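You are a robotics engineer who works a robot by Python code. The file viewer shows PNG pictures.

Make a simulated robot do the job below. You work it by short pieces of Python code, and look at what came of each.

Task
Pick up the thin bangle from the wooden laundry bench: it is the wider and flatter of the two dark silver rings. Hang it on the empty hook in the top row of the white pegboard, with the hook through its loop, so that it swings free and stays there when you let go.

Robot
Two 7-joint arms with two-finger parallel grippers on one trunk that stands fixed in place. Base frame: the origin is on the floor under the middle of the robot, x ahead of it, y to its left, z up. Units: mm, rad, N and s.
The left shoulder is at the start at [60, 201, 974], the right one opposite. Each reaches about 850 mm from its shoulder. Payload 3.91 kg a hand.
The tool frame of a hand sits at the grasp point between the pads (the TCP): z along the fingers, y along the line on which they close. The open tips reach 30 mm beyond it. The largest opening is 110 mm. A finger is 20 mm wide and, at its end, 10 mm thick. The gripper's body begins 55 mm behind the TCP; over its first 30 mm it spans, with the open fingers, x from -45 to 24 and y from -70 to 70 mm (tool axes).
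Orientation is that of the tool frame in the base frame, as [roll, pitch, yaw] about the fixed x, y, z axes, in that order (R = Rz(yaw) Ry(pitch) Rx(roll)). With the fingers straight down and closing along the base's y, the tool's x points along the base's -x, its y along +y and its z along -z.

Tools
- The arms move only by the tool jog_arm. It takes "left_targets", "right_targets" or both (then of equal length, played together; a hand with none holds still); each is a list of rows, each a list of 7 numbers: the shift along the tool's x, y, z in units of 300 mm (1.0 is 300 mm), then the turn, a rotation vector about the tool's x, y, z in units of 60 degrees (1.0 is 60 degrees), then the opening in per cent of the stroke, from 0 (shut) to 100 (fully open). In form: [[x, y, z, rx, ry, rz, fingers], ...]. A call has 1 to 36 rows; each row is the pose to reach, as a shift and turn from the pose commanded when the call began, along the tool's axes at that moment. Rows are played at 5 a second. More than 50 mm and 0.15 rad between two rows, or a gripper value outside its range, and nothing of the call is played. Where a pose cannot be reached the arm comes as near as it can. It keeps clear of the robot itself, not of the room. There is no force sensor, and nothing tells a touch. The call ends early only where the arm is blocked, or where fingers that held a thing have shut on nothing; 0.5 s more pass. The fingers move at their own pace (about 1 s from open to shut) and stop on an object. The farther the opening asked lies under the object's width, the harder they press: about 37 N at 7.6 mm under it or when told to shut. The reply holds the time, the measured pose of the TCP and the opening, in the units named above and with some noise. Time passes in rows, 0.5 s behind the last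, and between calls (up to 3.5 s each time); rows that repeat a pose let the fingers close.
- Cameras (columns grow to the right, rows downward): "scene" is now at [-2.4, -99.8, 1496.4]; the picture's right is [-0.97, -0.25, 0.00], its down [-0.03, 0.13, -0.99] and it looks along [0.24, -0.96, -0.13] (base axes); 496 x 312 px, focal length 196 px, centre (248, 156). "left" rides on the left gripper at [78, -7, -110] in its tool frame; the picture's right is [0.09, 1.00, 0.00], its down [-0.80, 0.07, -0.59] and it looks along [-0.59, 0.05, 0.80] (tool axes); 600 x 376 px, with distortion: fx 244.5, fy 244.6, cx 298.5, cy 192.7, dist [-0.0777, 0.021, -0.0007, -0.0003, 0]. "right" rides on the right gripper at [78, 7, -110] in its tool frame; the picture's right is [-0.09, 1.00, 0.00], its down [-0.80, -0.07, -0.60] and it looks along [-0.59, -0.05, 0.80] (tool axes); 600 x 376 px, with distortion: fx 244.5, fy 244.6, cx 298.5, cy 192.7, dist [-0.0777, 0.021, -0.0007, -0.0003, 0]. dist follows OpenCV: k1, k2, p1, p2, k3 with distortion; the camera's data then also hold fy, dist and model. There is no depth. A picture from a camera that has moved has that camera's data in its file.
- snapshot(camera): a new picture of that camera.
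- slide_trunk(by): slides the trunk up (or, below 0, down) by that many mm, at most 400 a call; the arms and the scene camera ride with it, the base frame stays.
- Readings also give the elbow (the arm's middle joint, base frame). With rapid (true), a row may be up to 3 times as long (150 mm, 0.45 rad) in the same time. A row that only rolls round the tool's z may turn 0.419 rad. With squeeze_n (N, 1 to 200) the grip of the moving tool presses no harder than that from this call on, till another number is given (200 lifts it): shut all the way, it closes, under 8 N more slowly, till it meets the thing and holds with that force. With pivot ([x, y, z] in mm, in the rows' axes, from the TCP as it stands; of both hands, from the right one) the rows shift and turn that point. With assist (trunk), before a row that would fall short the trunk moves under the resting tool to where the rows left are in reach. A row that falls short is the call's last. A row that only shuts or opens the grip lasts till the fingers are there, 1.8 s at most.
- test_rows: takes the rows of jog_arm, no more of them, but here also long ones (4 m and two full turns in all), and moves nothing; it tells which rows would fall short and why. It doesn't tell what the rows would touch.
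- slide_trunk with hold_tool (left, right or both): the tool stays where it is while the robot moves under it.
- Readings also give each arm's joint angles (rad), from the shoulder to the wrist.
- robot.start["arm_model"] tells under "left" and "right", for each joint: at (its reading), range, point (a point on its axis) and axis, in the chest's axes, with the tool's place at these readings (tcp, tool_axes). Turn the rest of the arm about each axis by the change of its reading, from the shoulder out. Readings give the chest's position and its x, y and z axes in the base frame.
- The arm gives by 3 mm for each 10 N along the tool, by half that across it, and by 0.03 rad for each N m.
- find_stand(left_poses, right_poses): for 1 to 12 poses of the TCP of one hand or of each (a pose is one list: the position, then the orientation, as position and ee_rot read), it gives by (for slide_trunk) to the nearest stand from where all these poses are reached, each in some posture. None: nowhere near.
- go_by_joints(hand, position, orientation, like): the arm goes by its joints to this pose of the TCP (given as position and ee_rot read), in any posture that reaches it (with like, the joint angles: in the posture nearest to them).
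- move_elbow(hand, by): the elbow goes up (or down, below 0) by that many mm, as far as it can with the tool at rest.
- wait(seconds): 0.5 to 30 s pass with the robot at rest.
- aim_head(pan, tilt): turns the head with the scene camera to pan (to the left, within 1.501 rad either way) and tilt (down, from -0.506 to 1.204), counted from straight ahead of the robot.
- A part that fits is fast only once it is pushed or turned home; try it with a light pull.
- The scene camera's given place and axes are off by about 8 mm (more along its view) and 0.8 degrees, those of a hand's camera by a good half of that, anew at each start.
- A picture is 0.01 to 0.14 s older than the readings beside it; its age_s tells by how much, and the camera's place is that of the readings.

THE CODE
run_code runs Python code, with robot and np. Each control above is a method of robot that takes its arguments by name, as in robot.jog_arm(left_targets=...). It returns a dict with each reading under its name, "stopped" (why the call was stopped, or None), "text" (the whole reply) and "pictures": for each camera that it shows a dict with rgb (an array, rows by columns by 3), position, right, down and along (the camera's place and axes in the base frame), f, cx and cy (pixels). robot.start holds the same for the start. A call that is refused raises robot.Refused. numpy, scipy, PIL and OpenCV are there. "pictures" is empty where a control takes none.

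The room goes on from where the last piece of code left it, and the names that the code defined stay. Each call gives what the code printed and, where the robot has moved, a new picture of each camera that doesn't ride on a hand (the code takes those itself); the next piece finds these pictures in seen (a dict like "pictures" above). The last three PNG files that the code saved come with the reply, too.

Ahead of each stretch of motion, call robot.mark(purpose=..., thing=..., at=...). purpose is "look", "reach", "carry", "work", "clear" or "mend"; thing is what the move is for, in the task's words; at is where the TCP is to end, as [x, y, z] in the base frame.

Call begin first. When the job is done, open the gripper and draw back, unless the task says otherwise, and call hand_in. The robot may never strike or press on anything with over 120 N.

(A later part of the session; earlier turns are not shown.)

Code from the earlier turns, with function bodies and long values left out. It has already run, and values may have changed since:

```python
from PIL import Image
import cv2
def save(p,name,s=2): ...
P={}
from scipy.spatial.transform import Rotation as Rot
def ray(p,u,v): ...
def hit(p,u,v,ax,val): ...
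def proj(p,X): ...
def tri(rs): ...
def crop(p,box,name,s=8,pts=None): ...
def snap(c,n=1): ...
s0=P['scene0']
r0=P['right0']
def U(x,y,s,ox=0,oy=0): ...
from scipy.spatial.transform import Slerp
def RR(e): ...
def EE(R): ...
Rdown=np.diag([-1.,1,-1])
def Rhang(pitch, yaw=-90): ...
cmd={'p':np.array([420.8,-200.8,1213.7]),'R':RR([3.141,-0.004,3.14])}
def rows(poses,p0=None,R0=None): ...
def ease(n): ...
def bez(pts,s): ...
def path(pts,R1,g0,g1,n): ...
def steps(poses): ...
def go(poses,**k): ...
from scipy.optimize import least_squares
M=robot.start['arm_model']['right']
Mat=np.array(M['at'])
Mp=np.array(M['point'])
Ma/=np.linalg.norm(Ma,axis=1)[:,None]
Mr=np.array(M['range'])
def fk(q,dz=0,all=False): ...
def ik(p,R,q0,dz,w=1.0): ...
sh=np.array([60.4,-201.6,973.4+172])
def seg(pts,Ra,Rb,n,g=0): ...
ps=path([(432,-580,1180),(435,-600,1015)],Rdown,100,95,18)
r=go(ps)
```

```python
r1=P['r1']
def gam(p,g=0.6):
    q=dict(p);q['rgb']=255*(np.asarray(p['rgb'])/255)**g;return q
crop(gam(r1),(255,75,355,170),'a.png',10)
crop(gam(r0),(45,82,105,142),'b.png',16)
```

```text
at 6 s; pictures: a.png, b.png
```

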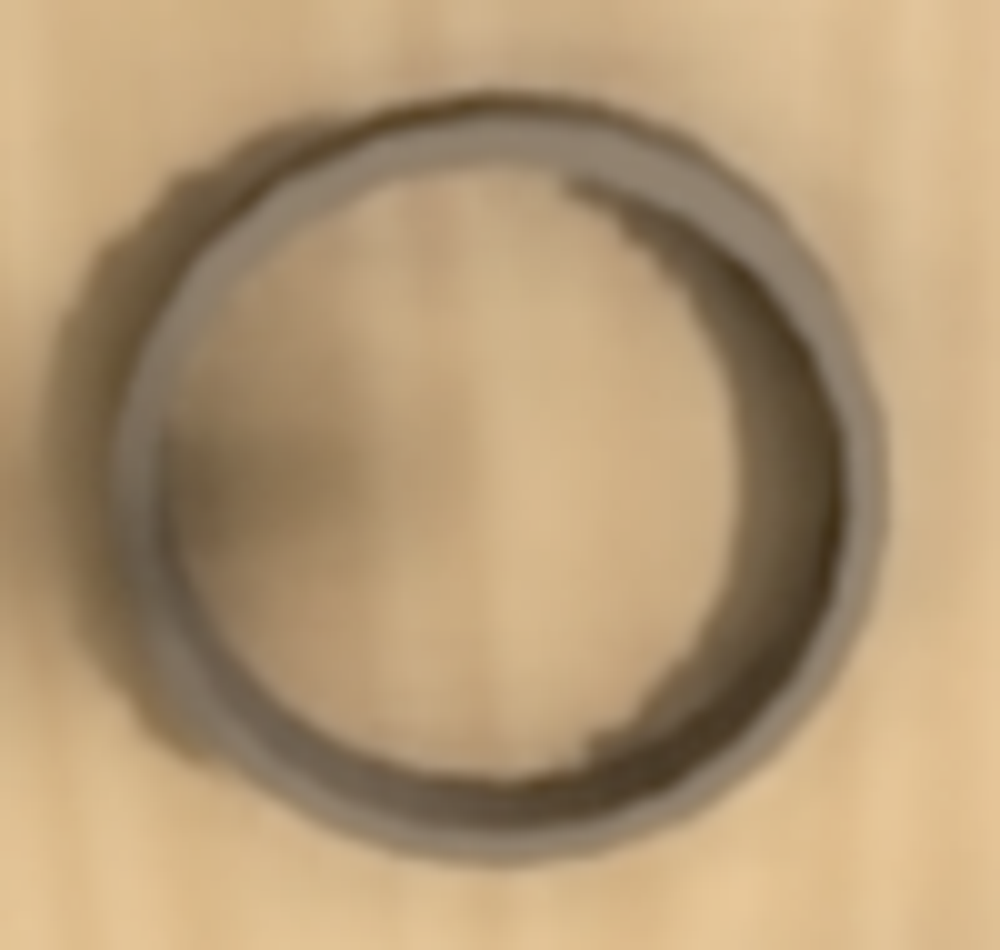

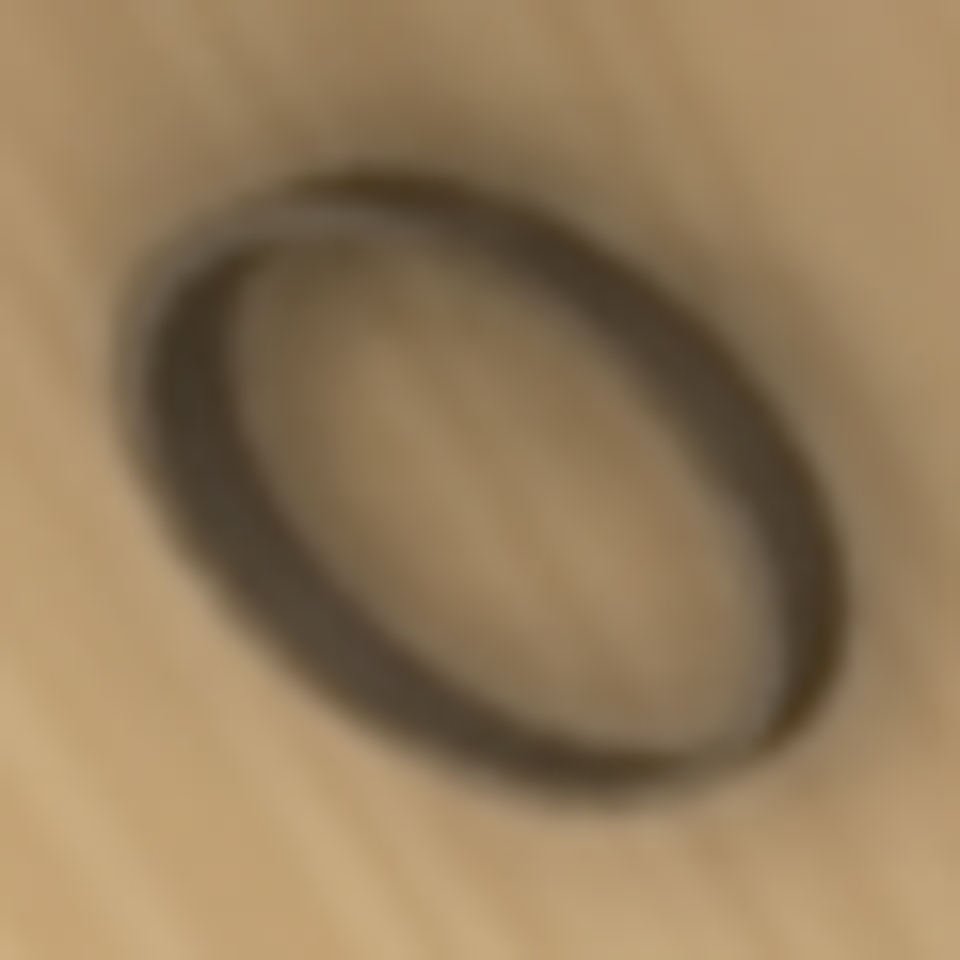

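```python
# (cam, which radius, which level, points)
obs=[(r1,'o','t',[U(x,y,10,255,75) for x,y in [(500,114),(700,172),(830,300),(890,480),(850,650),(700,810),(500,866),(330,830),(140,620),(110,480),(190,265),(330,150)]]),
(r1,'i','t',[U(x,y,10,255,75) for x,y in [(500,163),(740,262),(847,480),(780,695),(500,828),(160,480),(270,250)]]),
(r1,'o','b',[U(x,y,10,255,75) for x,y in [(510,90)]]),
(r1,'i','b',[U(x,y,10,255,75) for x,y in [(500,781),(350,750)]]),
(r0,'o','t',[U(x,y,16,45,82) for x,y in [(112,370),(150,260),(300,200),(200,580),(400,755),(610,815),(785,660)]]),
(r0,'i','t',[U(x,y,16,45,82) for x,y in [(148,380),(320,238),(590,790),(750,640),(590,350)]]),
(r0,'o','b',[U(x,y,16,45,82) for x,y in [(380,167),(560,215),(740,365),(848,600)]]),
(r0,'i','b',[U(x,y,16,45,82) for x,y in [(228,340),(300,540),(450,690),(620,750)]])]
def res(x):
    out=[]
    for p,a,b,pts in obs:
        for u,v in pts:
            X=hit(p,u,v,2,x[2]+(x[3] if b=='t' else 0)); out.append(np.hypot(X[0]-x[0],X[1]-x[1])-(x[4] if a=='o' else x[5]))
    return np.array(out)
s=least_squares(res,[435,-600,905,12,36,32]);print(s.x,s.fun.round(1))
Rm=RR(r['right_ee_rot']);pm=np.array(r['right_position'])
w=r['right_width']/2
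print(proj(r1,[pm+Rm@np.array([x,y,30]) for y in (-w,w) for x in (10,-10)])*2+.5)
for x,y in [(430,313),(445,365),(794,284),(786,341)]:
    o,d=ray(r1,*U(x,y,2));o=Rm.T@(o-pm);d=Rm.T@d;print(o+d*(30-o[2])/d[2])
crop(gam(r1),(180,125,440,260),'a.png',5,proj(r1,[pm+Rm@np.array([x,y,z]) for y in (-w,w) for x in (10,0,-10) for z in (30,15,0,-15)]))
s2=P['scene2']
crop(s2,(190,150,250,230),'b.png',12,proj(s2,[[s.x[0]+s.x[4]*np.cos(a),s.x[1]+s.x[4]*np.sin(a),s.x[2]+s.x[3]] for a in np.linspace(0,6.28,30)]))
```

```text
[ 436.175 -595.644  910.005   10.958   34.017   30.513] [-0.4 -0.9 -0.9 -0.   0.3  0.8  1.1  0.9 -0.3  0.1 -0.2 -0.1 -0.7 -1.2 -0.3  0.5  0.5 -0.7 -0.6 -1.   1.2  1.1  0.4  0.4  0.8 -0.6 -1.2 -1.5 -0.4
  0.5  0.5 -1.  -0.5  0.9  1.4  1.6  0.4 -0.5  0.7 -0.1  0.3 -1. ]
[[431.194 310.78 ]
 [447.666 362.593]
 [767.068 283.208]
 [760.459 338.564]]
[  9.241 -53.728  30.   ]
[-10.912 -54.31   30.   ]
[ 9.055 61.64  30.   ]
[-11.717  61.898  30.   ]
at 6 s; pictures: a.png, b.png
```

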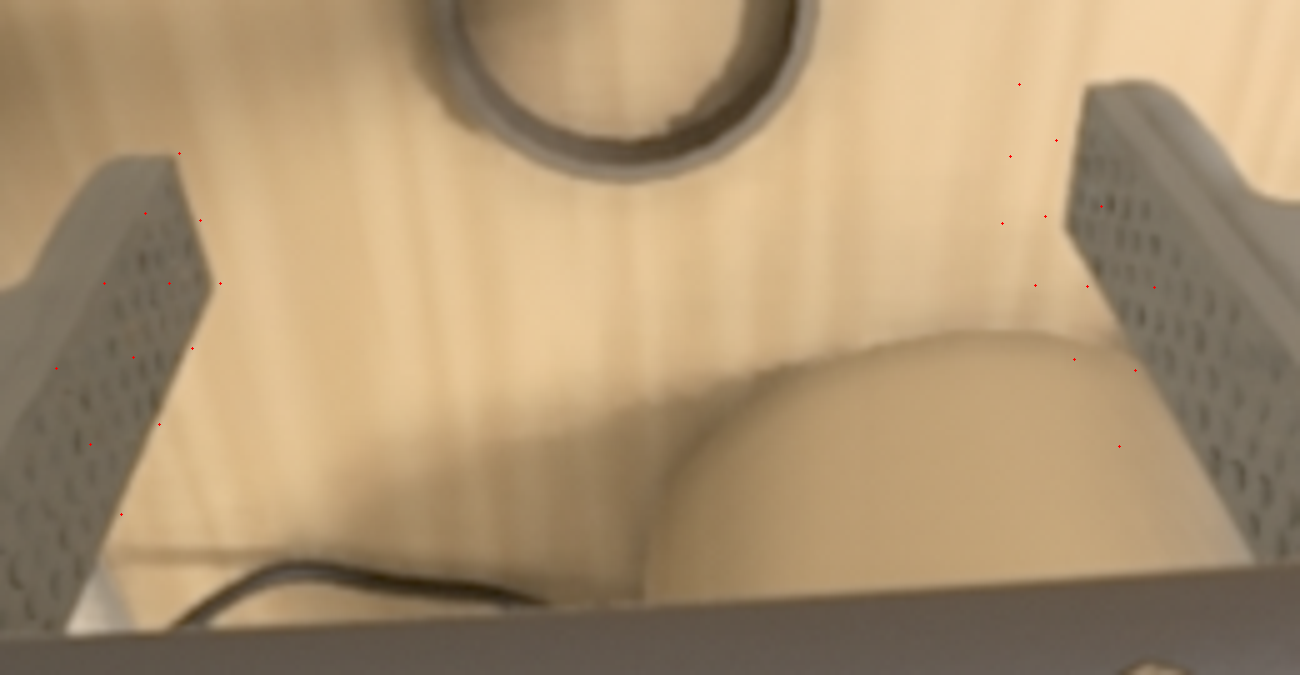

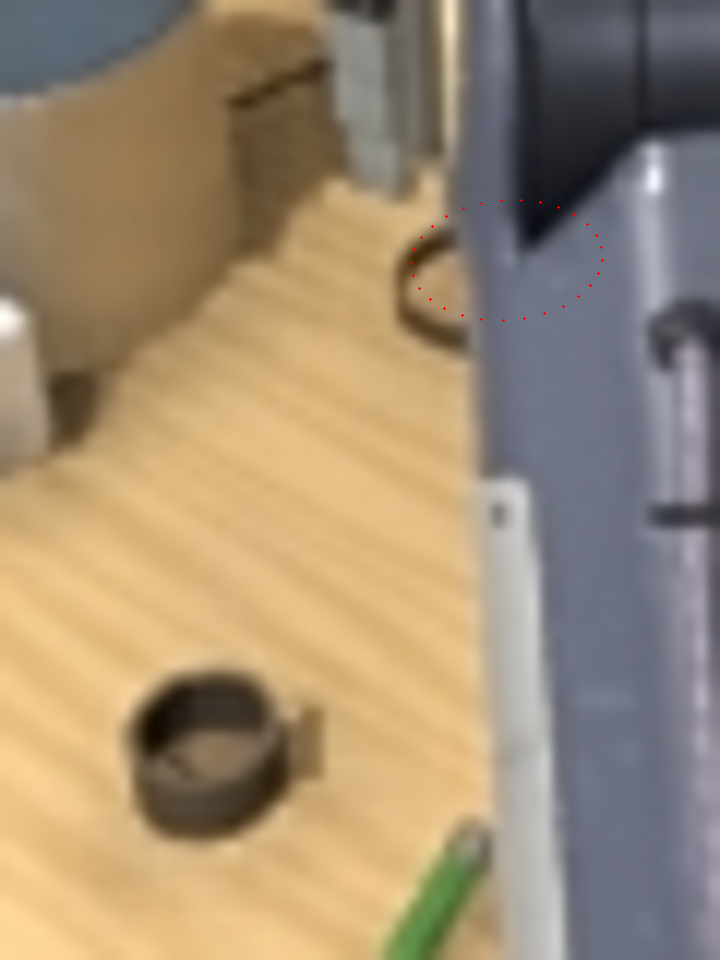

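```python
def multi(items,name,s=10,g=0.6):
    ims=[]
    for p,box in items:
        im=Image.fromarray(np.asarray(gam(p,g)['rgb']).astype(np.uint8)).crop(box); ims.append(np.array(im.resize((im.width*s,im.height*s),Image.BICUBIC)))
    Image.fromarray(np.hstack(ims)).save(name)
multi([(r1,(175,140,235,200)),(r1,(380,130,440,190))],'a.png')
multi([(r0,(175,140,235,200)),(r0,(380,130,440,190))],'b.png')
multi([(P['left0'],(165,120,225,180)),(P['left0'],(360,135,420,195))],'c.png')
```

```text
at 6 s; pictures: a.png, b.png, c.png
```

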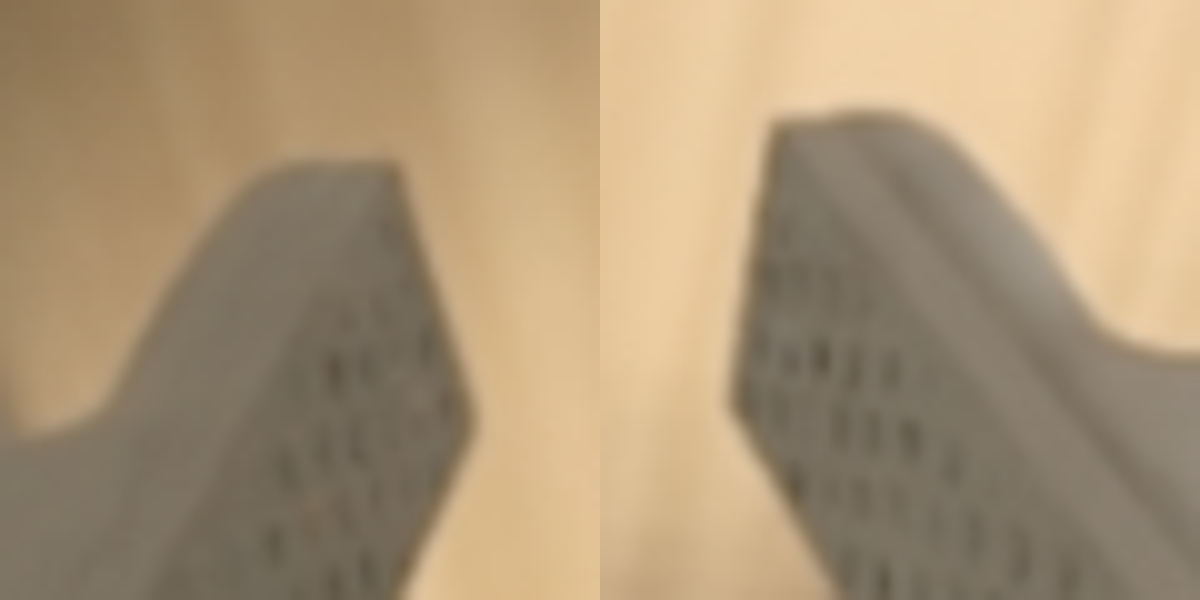

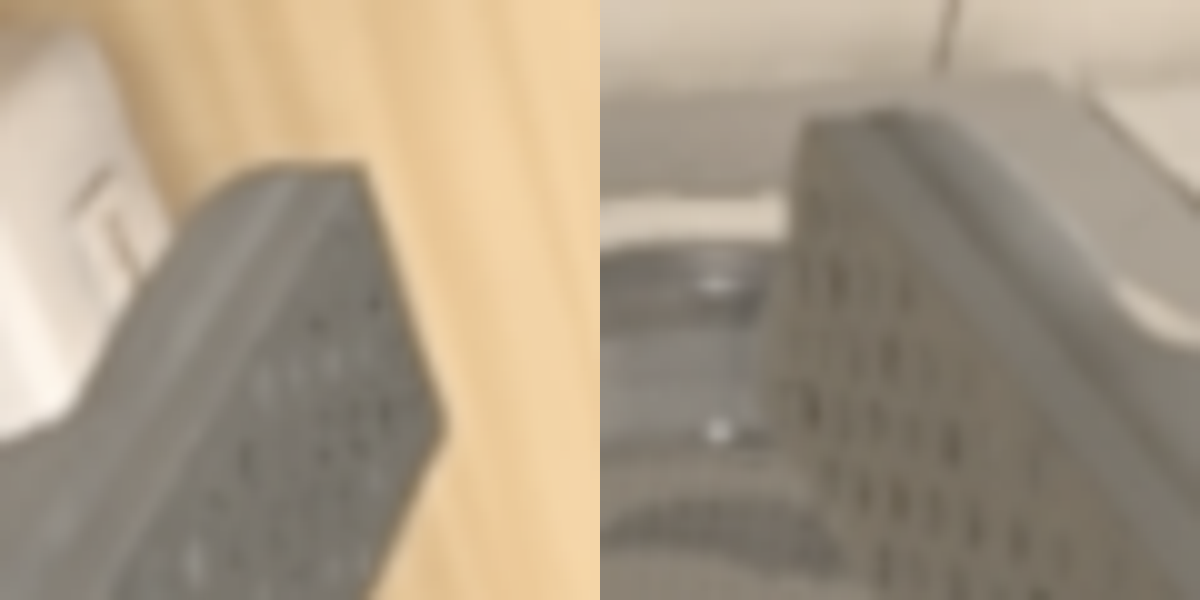

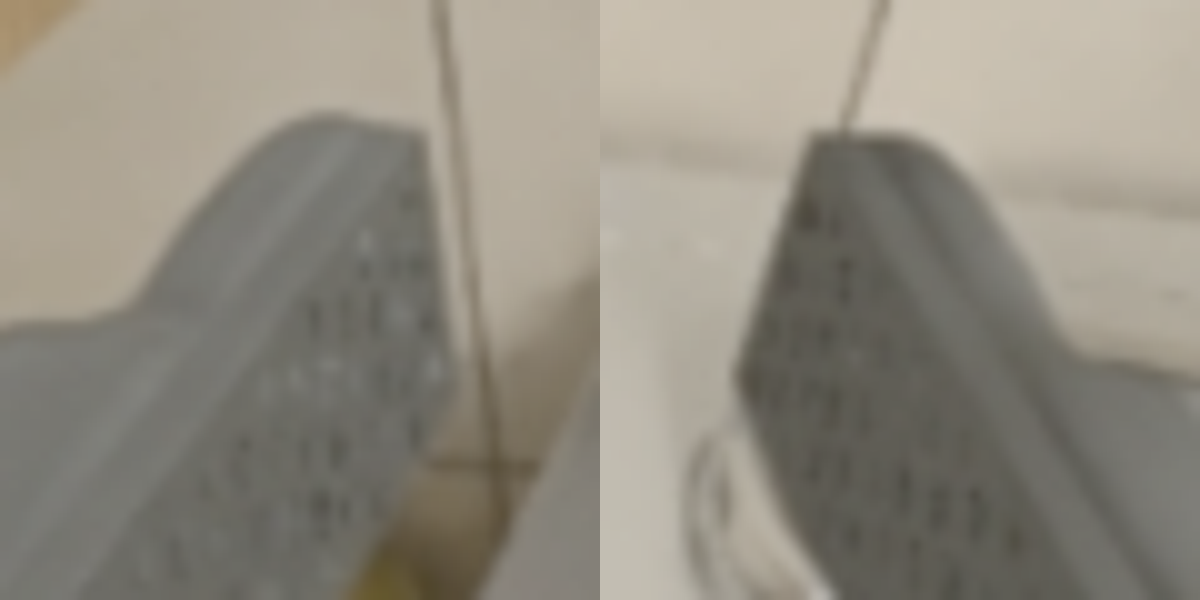

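```python
def intool(p,pos,rot):
    R=RR(rot);q={k:v for k,v in p.items() if k!='rgb'};q['position']=R.T@(p['position']-np.array(pos))
    for k in ['right','down','along']: q[k]=R.T@p[k]
    return q
CR=intool(r1,r['right_position'],r['right_ee_rot']);CL=intool(P['left0'],robot.start['left_position'],robot.start['left_ee_rot'])
print(CR,CL)
def corr(p,e):
    q=dict(p);A=np.c_[p['right'],p['down'],p['along']];q['position']=p['position']+A@e[:3];B=A@Rot.from_rotvec(e[3:6]).as_matrix()
    q['right'],q['down'],q['along']=B.T;return q
def tips(w,hx=10): return np.array([[hx,-w/2,30],[-hx,-w/2,30],[hx,w/2,30],[-hx,w/2,30]])
T1=np.array([U(400,158,10,175,140),U(480,425,10,175,140),U(170,120,10,380,130),U(126,405,10,380,130)])
T0=np.array([U(365,160,10,175,140),U(449,427,10,175,140),U(202,118,10,380,130),U(156,403,10,380,130)])
TL=np.array([U(425,130,10,165,120),U(458,390,10,165,120),U(210,130,10,360,135),U(133,380,10,360,135)])
SR=np.array([U(x,y,2) for x,y in [(262,557),(414,552),(825,531),(993,518)]]);SL=np.array([U(x,y,2) for x,y in [(278,444),(419,455),(758,479),(885,486)]])
def resc(x):
    a,b=corr(CR,x[:6]),corr(CL,x[6:12]);S=np.array([[x[12],y,x[13]] for y in (-x[14],-x[15],x[15],x[14])]);hx=x[16];dw=x[17]
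    sig=np.array([4,4,8,.008,.008,.008])
    return np.r_[(proj(a,tips(106.2+dw,hx))-T1).ravel()/.4,(proj(a,tips(109.8+dw,hx))-T0).ravel()/.4,(proj(b,tips(110+dw,hx))-TL).ravel()/.4,(proj(a,S)-SR).ravel()/.5,(proj(b,S)-SL).ravel()/.5,x[:6]/sig,x[6:12]/sig,(hx-10)/.5,dw/.5]
sc=least_squares(resc,np.r_[np.zeros(12),24,-60,60,35,10,0],x_scale='jac');print(sc.x,sc.fun.round(1));print(np.sqrt(np.diag(np.linalg.inv(sc.jac.T@sc.jac))))
eR=sc.x[:6];eL=sc.x[6:12]
obs0=obs;obs=[(corr(p,eR),a,b,c) for p,a,b,c in obs0]
s=least_squares(res,[435,-600,905,12,36,32]);print(s.x,s.fun.round(1))
print('corner',tri([ray(corr(r0,eR),*U(556,482,2)),ray(corr(P['left0'],eL),*U(189,435,2))]))
```

```text
{'position': array([  77.657,    5.919, -109.149]), 'right': array([-0.088,  0.996, -0.003]), 'down': array([-0.802, -0.073, -0.593]), 'along': array([-0.591, -0.05 ,  0.805]), 'f': 244.5, 'cx': 298.5, 'cy': 192.7, 'fy': 244.6, 'dist': array([-0.078,  0.021, -0.001, -0.   ,  0.   ]), 'model': 'radial', 'age_s': 0.028} {'position': array([  77.474,   -6.569, -111.166]), 'right': array([0.089, 0.996, 0.002]), 'down': array([-0.803,  0.073, -0.592]), 'along': array([-0.59 ,  0.051,  0.806]), 'f': 244.5, 'cx': 298.5, 'cy': 192.7, 'fy': 244.6, 'dist': array([-0.078,  0.021, -0.001, -0.   ,  0.   ]), 'model': 'radial', 'age_s': 0.033}
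[ -3.548  -1.156  12.491   0.005   0.002  -0.006   2.245   3.898   1.487  -0.006   0.004  -0.005  22.605 -63.115  44.923  24.645   9.448   0.083] [-0.9  0.  -0.1 -0.3  0.3  0.2  0.1 -0.1  0.5  0.1  0.7 -0.3  0.1  0.2 -0.1 -0.1  0.1 -0.9  0.2  1.   0.2  0.3 -0.2 -0.1 -0.2 -0.1  0.1  0.7 -0.1
 -0.2 -0.1 -0.3 -0.1 -0.  -0.1  0.4  0.  -0.3 -0.1 -0.2 -0.9 -0.3  1.6  0.6  0.2 -0.8  0.6  1.   0.2 -0.7  0.5 -0.6 -1.1  0.2]
[0.189 0.784 0.707 0.005 0.001 0.001 0.307 0.853 0.803 0.005 0.002 0.002 1.59  1.314 1.396 0.769 0.092 0.494]
[ 441.704 -599.797  899.873   10.507   33.992   30.385] [ 0.1 -0.4 -0.6  0.   0.   0.2  0.3  0.2 -0.6  0.1  0.1  0.3 -0.1 -0.7 -0.1  0.2 -0.2 -0.6 -0.2 -0.3  0.3  0.3  0.3 -0.2 -0.1 -0.1 -0.4 -0.6 -0.
  0.4 -0.3  0.  -0.1  0.3  0.6  1.   0.2 -0.   0.4 -0.1  0.7 -0.3]
corner (array([ 807.69 , -291.233,  881.143]), [np.float64(1.1776884550565876), np.float64(1.1776884550565774)])
at 6 s; pictures: none, as the robot has not moved
```

```python
q=robot.snapshot(camera='right');print(q.keys(),q['text'])
CR['position']=np.array([78,6.9,-110.]);CL['position']=np.array([78,-6.9,-110.])
for C,sg in ((CR,1),(CL,-1)):
    C['right']=np.array([-.0875*sg,.99617,0]);al=np.array([-.591,-.0519*sg,.805]);C['along']=al/np.linalg.norm(al);C['down']=np.cross(C['along'],C['right'])
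sc=least_squares(resc,sc.x,x_scale='jac');eR=sc.x[:6];eL=sc.x[6:12];print(sc.x)
def toolpose(p):
    A=np.c_[p['right'],p['down'],p['along']];B=np.c_[CR['right'],CR['down'],CR['along']];R=Rot.from_matrix(A@B.T).as_matrix();return p['position']-R@CR['position'],R
pm,Rm=toolpose(r1);print(pm,EE(Rm))
cmd['p'],cmd['R']=pm,Rm
robot.mark(purpose='reach',thing='thin bangle',at=[442,-600,932])
ps=path([(441.5,-600,990),(441.5,-600,956)],Rdown,95,82,6); print(steps(ps))
r=go(ps)
P['r2']=r2=snap('right',4); save(r2,'a.png',2);print(toolpose(r2))
def circ(c,rad,n=40,R=np.eye(3)): return np.array([np.array(c)+R@np.array([rad*np.cos(a),rad*np.sin(a),0]) for a in np.linspace(0,2*np.pi,n,endpoint=False)])
x=s.x
crop(gam(r2),(215,90,395,220),'b.png',7,proj(corr(r2,eR),np.r_[circ([x[0],x[1],x[2]+x[3]],x[4]),circ([x[0],x[1],x[2]],x[5])]))
```

```text
dict_keys(['stopped', 'text', 'taken', 'pictures']) taken
[ -4.468  -1.419  13.435   0.004   0.003  -0.003   2.537   4.923   0.874  -0.005   0.003  -0.007  22.636 -63.073  44.946  24.657   9.451   0.081]
[ 434.393 -601.023 1016.869] [ 3.141  0.003 -3.14 ]
(np.float64(15.720684837059835), 0.0009630879368441926)
t: 7.6
right_position: [442.5, -599.9, 954.6]
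right_ee_rot: [3.14, -0.004, -3.141]
right_width: 91.2
right_joint angles: [0.52, 0.574, -0.323, 0.929, -0.077, 1.417, -0.771]
right_elbow: [219.8, -383.7, 1209.1]
right joints allow a turn about the tool's z of: [4.014, -2.443]
trunk travel left (down, up): [-418.0, 172.0]
chest position: [2.5, -0.5, 973.5]
chest axes: [[1.0, 0.0, -0.0018], [0.0, 1.0, 0.0009], [0.0018, -0.0009, 1.0]]
head pan, tilt: [-1.0, 0.6]
cmd [ 441.5 -600.   956. ] [-3.142  0.    -3.142] None
(array([ 442.166, -599.621,  954.276]), array([[-1.   , -0.003, -0.001],
       [-0.003,  1.   ,  0.003],
       [ 0.001,  0.003, -1.   ]]))
at 8 s; pictures: scene, a.png, b.png
```

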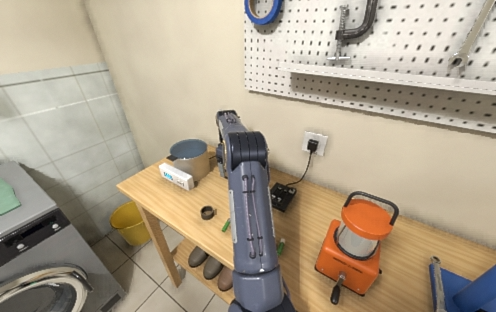

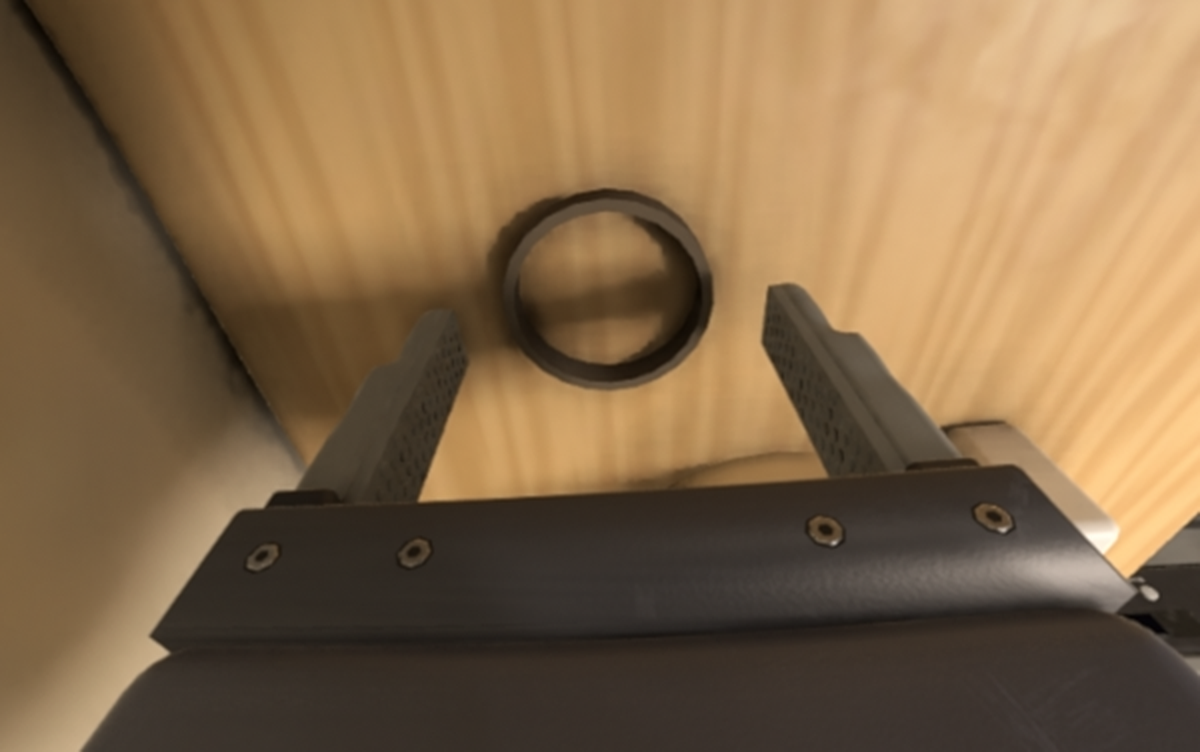

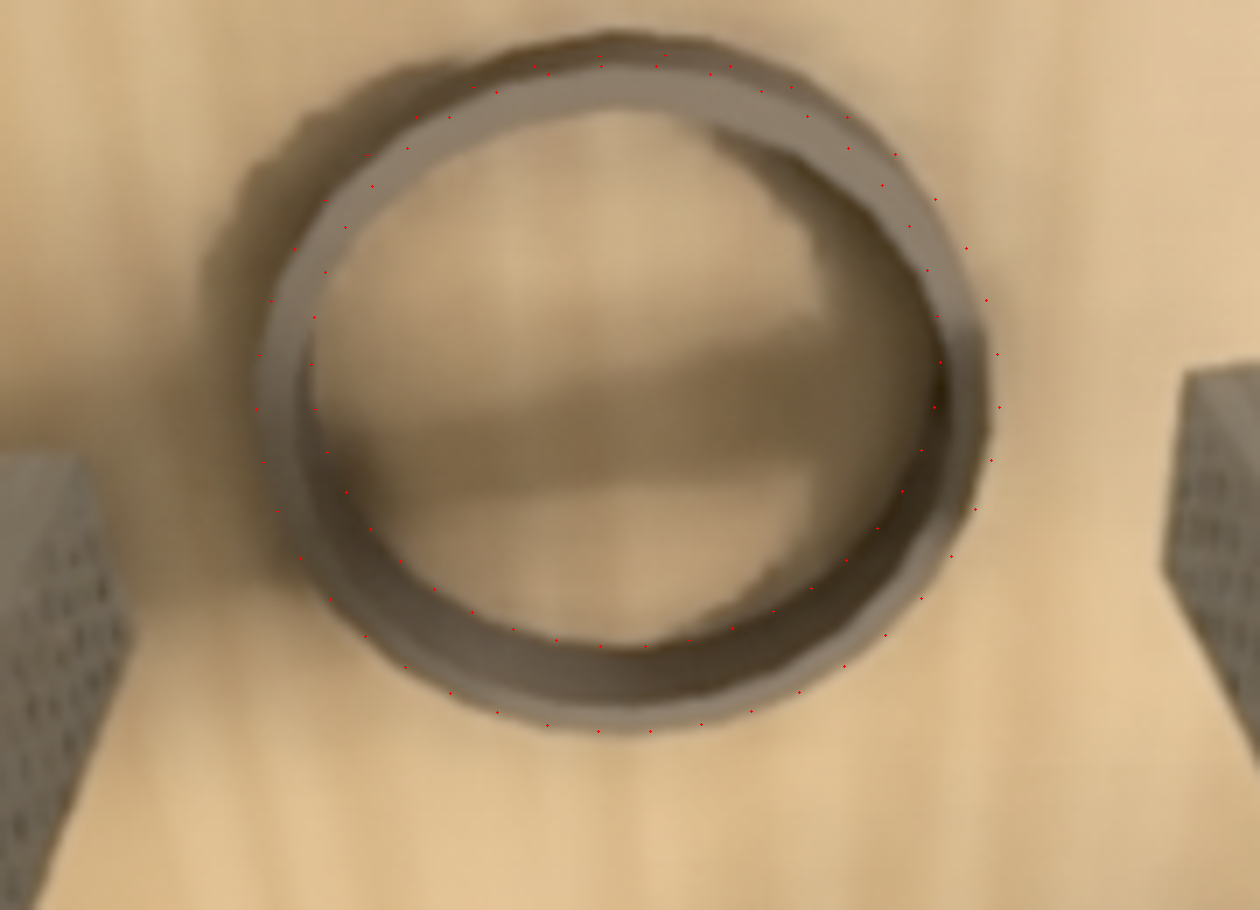

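```python
obs0+= [(r2,'o','t',[U(x,y,7,215,90) for x,y in [(625,66),(992,410),(625,735),(255,410),(350,180),(900,630),(360,640),(880,160)]]),(r2,'i','t',[U(x,y,7,215,90) for x,y in [(625,108),(951,410),(625,705),(295,410)]]),(r2,'o','b',[U(625,30,7,215,90)]),(r2,'i','b',[U(625,648,7,215,90)])]
obs=[(corr(p,eR),a,b,c) for p,a,b,c in obs0]
s=least_squares(res,s.x);print(s.x)
pm,Rm=toolpose(r2)
tgt=np.array([s.x[0],s.x[1],s.x[2]+32.0]);print(tgt)
assert np.linalg.norm(tgt-[442,-600,932])<4
tc=tgt+(cmd['p']-pm)
robot.mark(purpose='reach',thing='thin bangle',at=[float(v) for v in tgt.round()])
ps=path([tc],Rdown,82,82,4)+[(tc,Rdown,0)]
r=go(ps,squeeze_n=20)
P['r3']=r3=snap('right',3); save(r3,'a.png',2);print(toolpose(r3))
```

```text
[ 442.697 -600.043  897.327   10.971   34.145   30.541]
[ 442.697 -600.043  929.327]
t: 10.7
right_position: [441.0, -601.0, 930.7]
right_ee_rot: [-3.141, -0.004, -3.141]
right_width: 62.9
right_joint angles: [0.532, 0.59, -0.321, 0.977, -0.073, 1.351, -0.775]
right_elbow: [222.9, -386.6, 1205.0]
right joints allow a turn about the tool's z of: [4.189, -2.443]
trunk travel left (down, up): [-418.0, 172.0]
chest position: [2.5, -0.4, 973.5]
chest axes: [[1.0, 0.0, -0.0017], [0.0, 1.0, 0.0008], [0.0017, -0.0008, 1.0]]
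head pan, tilt: [-1.0, 0.6]
cmd [ 442.03  -600.422  931.051] [3.142 0.    3.142] None
(array([ 441.829, -601.249,  930.282]), array([[-1.   , -0.001, -0.002],
       [-0.001,  1.   , -0.001],
       [ 0.002, -0.001, -1.   ]]))
at 11 s; pictures: scene, a.png
```

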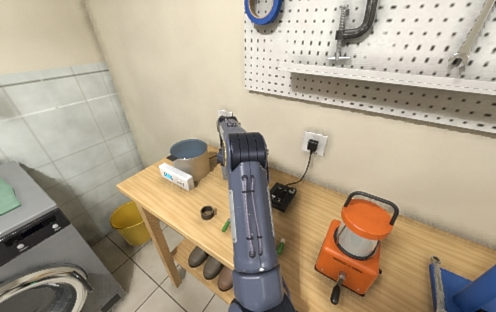

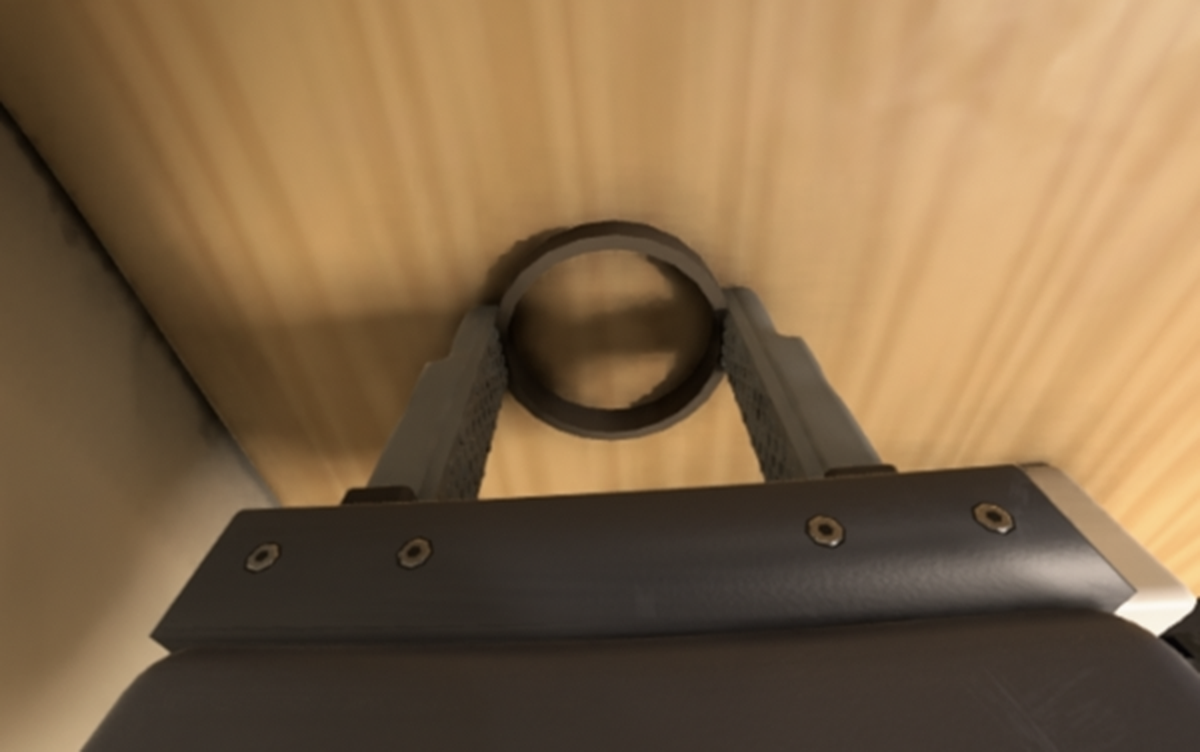

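```python
robot.mark(purpose='look',thing='free room above the arms before raising the trunk',at=[442,-600,931])
r=robot.aim_head(pan=0.1,tilt=-0.1)
P['scene3']=snap('scene',1); save(P['scene3'],'a.png',2)
```

```text
at 12 s; pictures: scene, a.png
```

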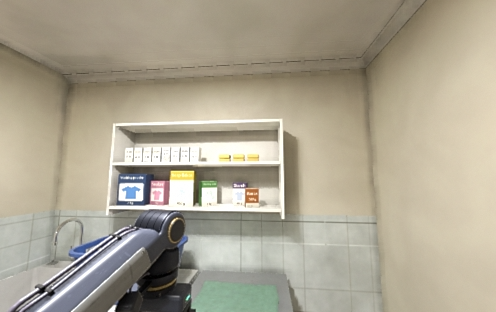

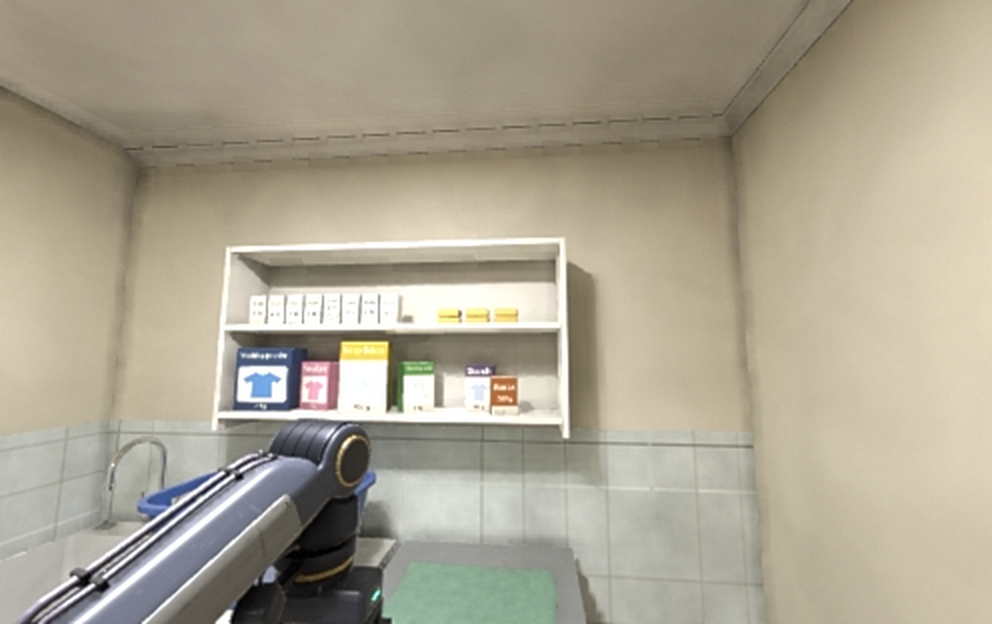

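```python
robot.mark(purpose='carry',thing='thin bangle',at=[442,-600,1098])
r=robot.slide_trunk(by=168);print(r['text'])
r=robot.aim_head(pan=-1.25,tilt=0.0)
P['scene4']=s4=snap('scene',4); save(s4,'a.png',3)
P['r4']=r4=snap('right',3); save(r4,'b.png',2);print(toolpose(r4))
uv=proj(s4,[[200,-735,1740],[200,-654,1746.5],[200,-647.6,1762.4]]);print(uv)
crop(s4,(190,95,310,185),'c.png',10)
```

```text
t: 15.0
left_position: [421.2, 200.4, 1381.9]
left_ee_rot: [3.138, 0.001, 3.141]
left_width: 110.0
left_joint angles: [-0.513, 0.278, -0.166, 0.99, -0.309, 1.983, 0.241]
left_elbow: [139.5, 267.1, 1464.0]
right_position: [441.3, -600.6, 1097.0]
right_ee_rot: [-3.141, -0.004, -3.141]
right_width: 62.9
right_joint angles: [0.524, 0.592, -0.337, 0.977, -0.065, 1.349, -0.778]
right_elbow: [223.5, -389.0, 1372.7]
trunk travel left (down, up): [-586.0, 4.0]
chest position: [2.6, -1.0, 1142.1]
chest axes: [[1.0, 0.0, -0.0019], [0.0, 1.0, 0.0009], [0.0019, -0.0009, 1.0]]
head pan, tilt: [0.098, -0.099]
(array([ 441.208, -602.042, 1097.025]), array([[-1.   , -0.001, -0.004],
       [-0.001,  1.   , -0.001],
       [ 0.004, -0.001, -1.   ]]))
[[253.044 137.84 ]
 [245.204 133.317]
 [244.504 127.761]]
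at 17 s; pictures: scene, a.png, b.png, c.png
```

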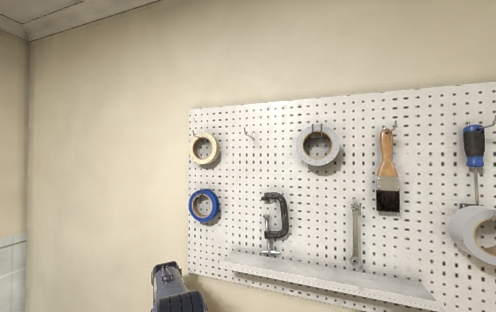

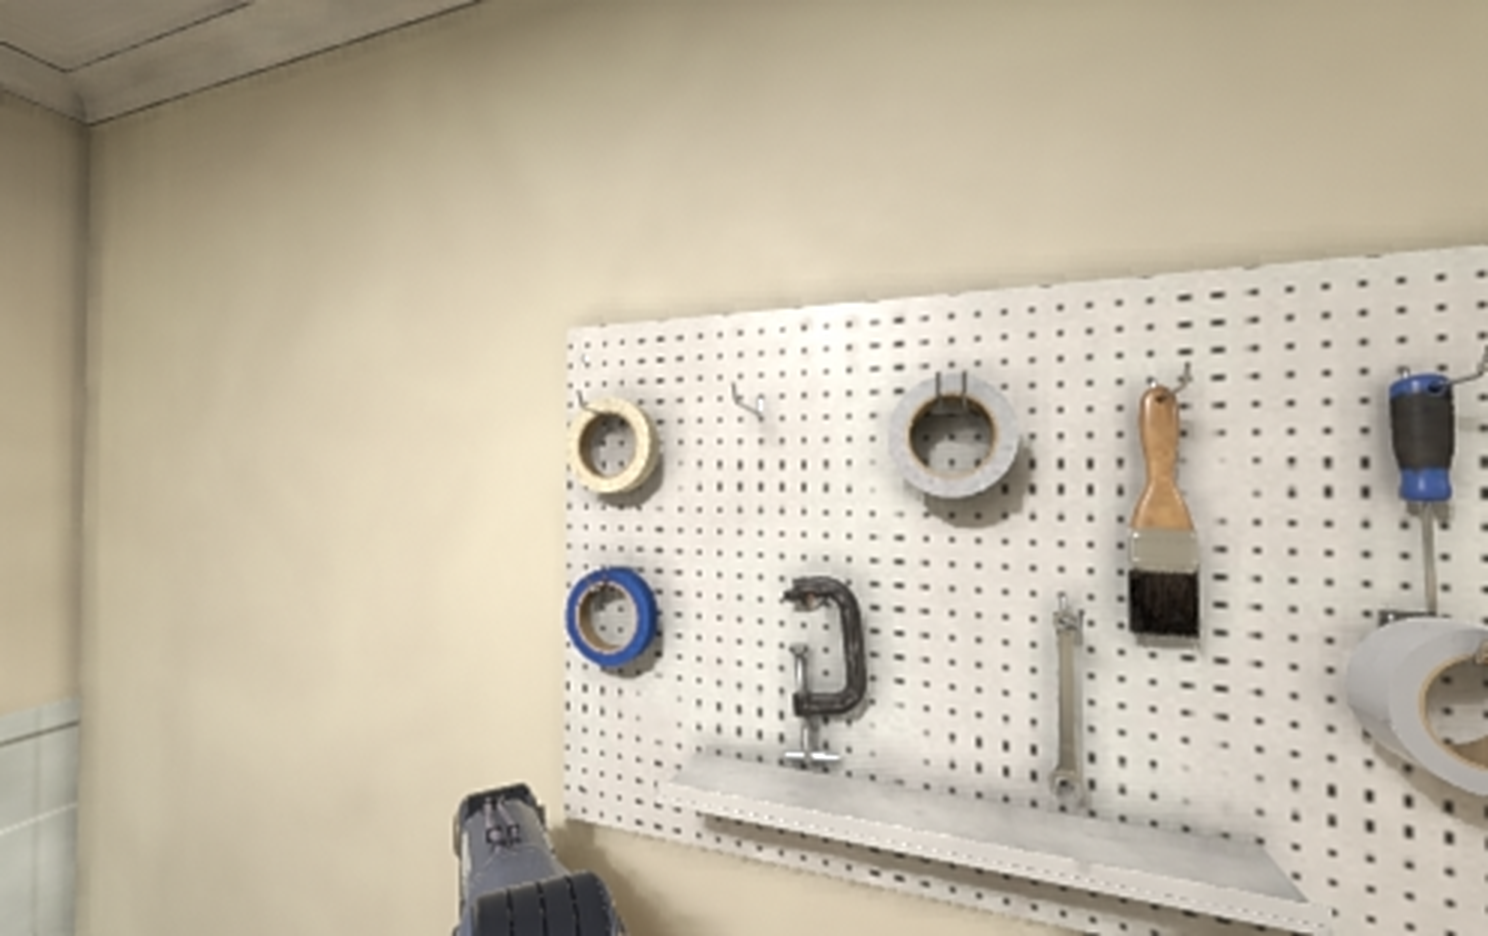

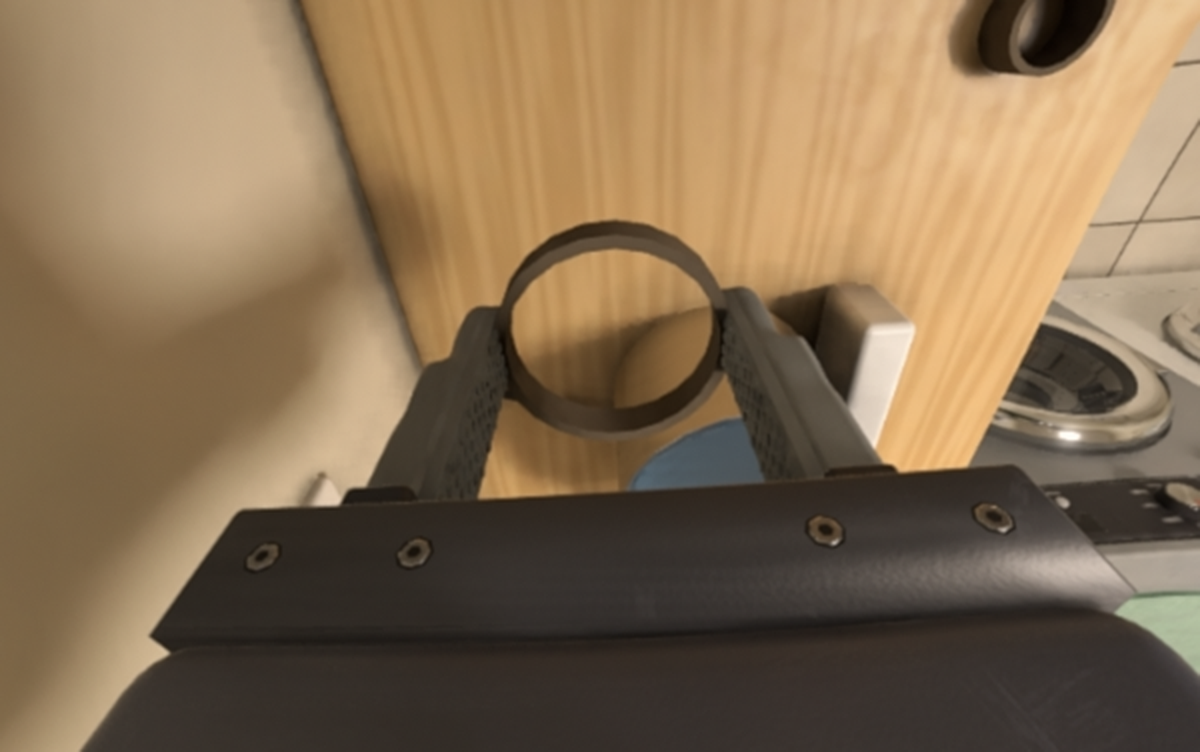

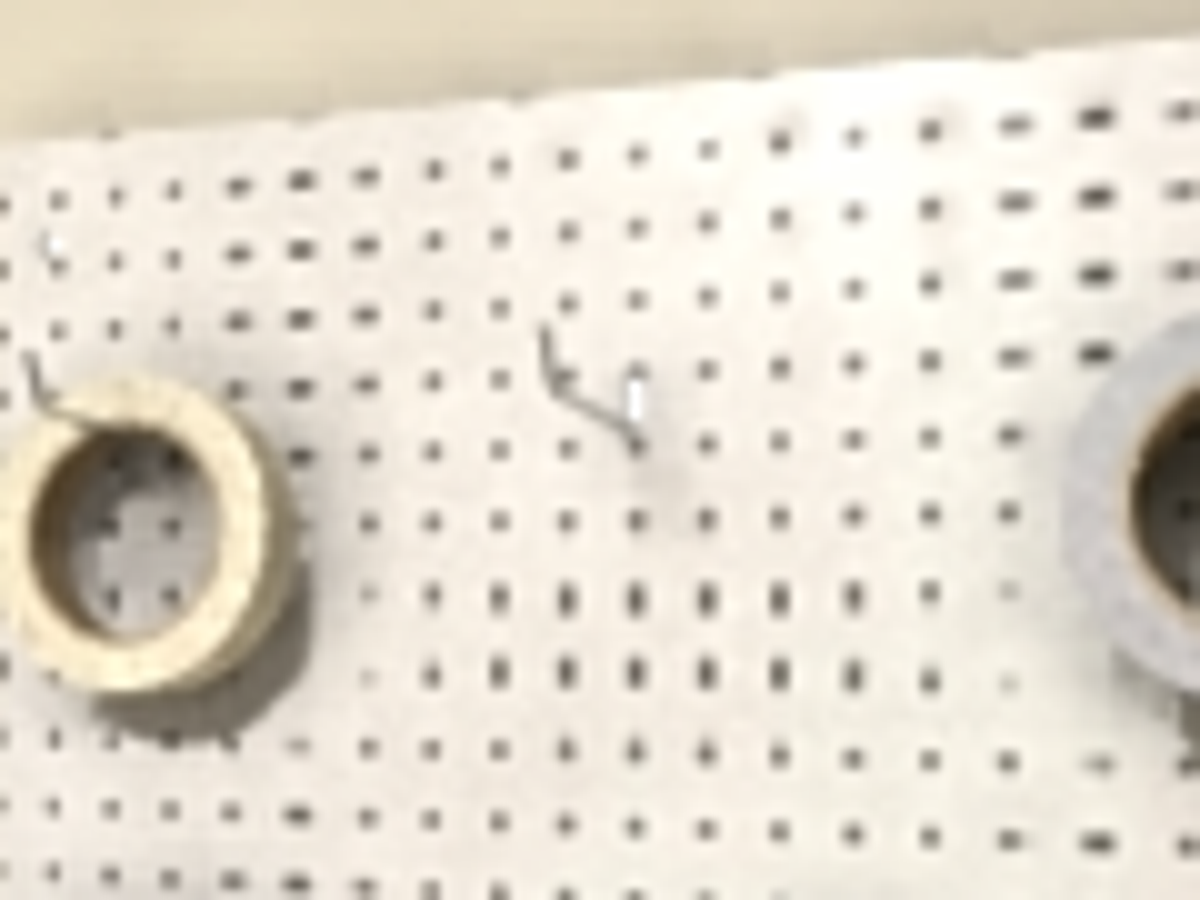

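```python
H0=dict(hole=U(765,373,10,160,10),root=U(759,430,10,160,10),bend=U(670,298,10,160,10),tip=U(661,226,10,160,10))
H4=dict(hole=U(638,372,10,190,95),root=U(632,433,10,190,95),bend=U(555,387,10,190,95),tip=U(543,326,10,190,95))
for k in H0: print(k,tri([ray(s0,*H0[k]),ray(s4,*H4[k])]))
print('shelf',tri([ray(s0,*U(609,519,3)),ray(s4,*U(660,783,3))]),tri([ray(s0,*U(1217,565,3)),ray(s4,*U(1328,908,3))]))
print('mask hook tip',tri([ray(s0,*U(100,298,10,160,10)),ray(s4,*U(30,352,10,190,95))]))
print('duct hook tip',tri([ray(s0,*U(894,69,3)),ray(s4,*U(938,372,3))]))
CRc=corr(CR,eR)
obs=[(CRc,'o','t',[U(x,y,2) for x,y in [(614,235),(614,441),(530,266),(700,266),(540,418),(700,410)]]),(CRc,'i','t',[U(x,y,2) for x,y in [(614,249),(614,433)]]),(CRc,'o','b',[U(614,220,2)]),(CRc,'i','b',[U(614,409,2),U(511,325,2),U(714,322,2)])]
sr=least_squares(lambda x:np.r_[res(x),(x[4]-33.5)],[0,0,32,-11,34,30.5]);print(sr.x,sr.fun.round(1))
RC=np.array([0,0,26.])
pm,Rm=toolpose(r4);cmd['p'],cmd['R']=pm,Rm
Rh=Rhang(14)
pre=np.array([200,-585,1750.])-Rh@RC
carry=path([(440,-530,1330),(300,-500,1690),pre],Rh,0,0,32);print(steps(carry))
print(robot.test_rows(right_targets=rows(carry+[(np.array(c)-Rh@RC,Rh,0) for c in [(200,-640,1755.),(200,-695,1750.),(200,-700,1718.)]]))['text'])
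q=np.array(r['right_joint angles'])
for p,Rr,g in carry[::2]:
    q,e=ik(p,Rr,q,168);pts=fk(q,168,True)[2]
    G=np.array([p+Rr@np.array(v) for v in [(34,0,32),(-34,0,32),(0,45,32),(0,-45,32),(-45,70,-55),(-45,-70,-55),(24,-70,-55),(24,70,-55),(100,0,-110)]])
    print(p.round(),q,round(e,1),'elbow',pts[3].round(),'wrist',pts[5].round(),'min y',G[:,1].min().round())
```

```text
hole (array([ 201.973, -746.42 , 1762.192]), [np.float64(0.4232944634375339), np.float64(0.4232944634375505)])
root (array([ 199.907, -732.921, 1739.768]), [np.float64(0.4836501994547708), np.float64(0.483650199454671)])
bend (array([ 200.472, -654.462, 1746.749]), [np.float64(0.176469320990714), np.float64(0.17646932099070023)])
tip (array([ 203.031, -652.862, 1765.099]), [np.float64(0.881128040542017), np.float64(0.8811280405421457)])
shelf (array([ 266.354, -616.731, 1369.385]), [np.float64(0.21776961471548023), np.float64(0.2177696147153641)]) (array([-264.685, -644.203, 1354.714]), [np.float64(1.9315056893578038), np.float64(1.931505689357752)])
mask hook tip (array([ 382.043, -651.577, 1764.415]), [np.float64(1.278105004873498), np.float64(1.2781050048735518)])
duct hook tip (array([   7.455, -652.182, 1765.505]), [np.float64(0.012880986676829237), np.float64(0.012880986676833161)])
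[ -1.995   0.603  30.237 -12.138  33.475  30.269] [ 0.1  0.1  0.1 -0.2 -0.5  0.4 -0.2 -0.1 -0.  -0.1  0.4 -0.  -0. ]
(np.float64(40.453886095394196), 0.10991563939303091)
every row is in reach
[ 441. -602. 1099.] [ 0.526  0.595 -0.337  0.971 -0.063  1.348 -0.776] 0.0 elbow [ 224. -387. 1372.] wrist [ 441. -601. 1304.] min y -671.0
[ 441. -597. 1112.] [ 0.498  0.551 -0.345  1.013 -0.076  1.318 -0.742] 0.0 elbow [ 216. -380. 1383.] wrist [ 436. -591. 1317.] min y -667.0
[ 440. -590. 1140.] [ 0.441  0.466 -0.36   1.083 -0.11   1.265 -0.672] 0.0 elbow [ 198. -366. 1403.] wrist [ 424. -572. 1343.] min y -657.0
[ 436. -579. 1181.] [ 0.356  0.349 -0.376  1.164 -0.181  1.207 -0.559] 0.0 elbow [ 169. -348. 1426.] wrist [ 406. -545. 1381.] min y -644.0
[ 428. -567. 1235.] [ 0.249  0.21  -0.375  1.233 -0.313  1.168 -0.393] 0.0 elbow [ 129. -331. 1446.] wrist [ 383. -511. 1427.] min y -626.0
[ 414. -555. 1300.] [ 0.148  0.069 -0.324  1.27  -0.511  1.173 -0.183] 0.0 elbow [  83. -320. 1457.] wrist [ 355. -473. 1479.] min y -608.0
[ 395. -543. 1374.] [ 0.079 -0.048 -0.217  1.261 -0.739  1.229  0.022] 0.0 elbow [  44. -316. 1459.] wrist [ 324. -434. 1532.] min y -597.0
[ 371. -535. 1450.] [ 0.04  -0.123 -0.084  1.208 -0.965  1.311  0.18 ] 0.0 elbow [  19. -315. 1457.] wrist [ 293. -398. 1582.] min y -588.0
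[ 343. -529. 1524.] [ 0.022 -0.156  0.046  1.122 -1.186  1.385  0.283] 0.0 elbow [   8. -315. 1456.] wrist [ 265. -369. 1624.] min y -581.0
[ 314. -528. 1590.] [ 0.017 -0.16   0.159  1.025 -1.402  1.427  0.345] 0.0 elbow [   7. -315. 1455.] wrist [ 242. -348. 1658.] min y -577.0
[ 284. -530. 1645.] [ 0.023 -0.152  0.244  0.939 -1.6    1.426  0.393] 0.0 elbow [   9. -315. 1456.] wrist [ 224. -338. 1681.] min y -575.0
[ 258. -536. 1686.] [ 0.038 -0.146  0.291  0.879 -1.761  1.388  0.449] 0.0 elbow [  11. -315. 1456.] wrist [ 212. -336. 1694.] min y -577.0
[ 235. -543. 1714.] [ 0.06  -0.148  0.299  0.849 -1.877  1.333  0.524] 0.0 elbow [  11. -313. 1457.] wrist [ 205. -341. 1699.] min y -580.0
[ 218. -550. 1731.] [ 0.083 -0.155  0.281  0.842 -1.953  1.28   0.609] 0.0 elbow [   8. -312. 1457.] wrist [ 202. -348. 1699.] min y -587.0
[ 207. -556. 1740.] [ 0.102 -0.163  0.257  0.847 -2.     1.242  0.683] 0.0 elbow [   6. -311. 1457.] wrist [ 200. -356. 1696.] min y -595.0
[ 201. -559. 1743.] [ 0.113 -0.168  0.241  0.852 -2.023  1.223  0.726] 0.0 elbow [   4. -310. 1457.] wrist [ 200. -360. 1694.] min y -599.0
at 17 s; pictures: scene
```

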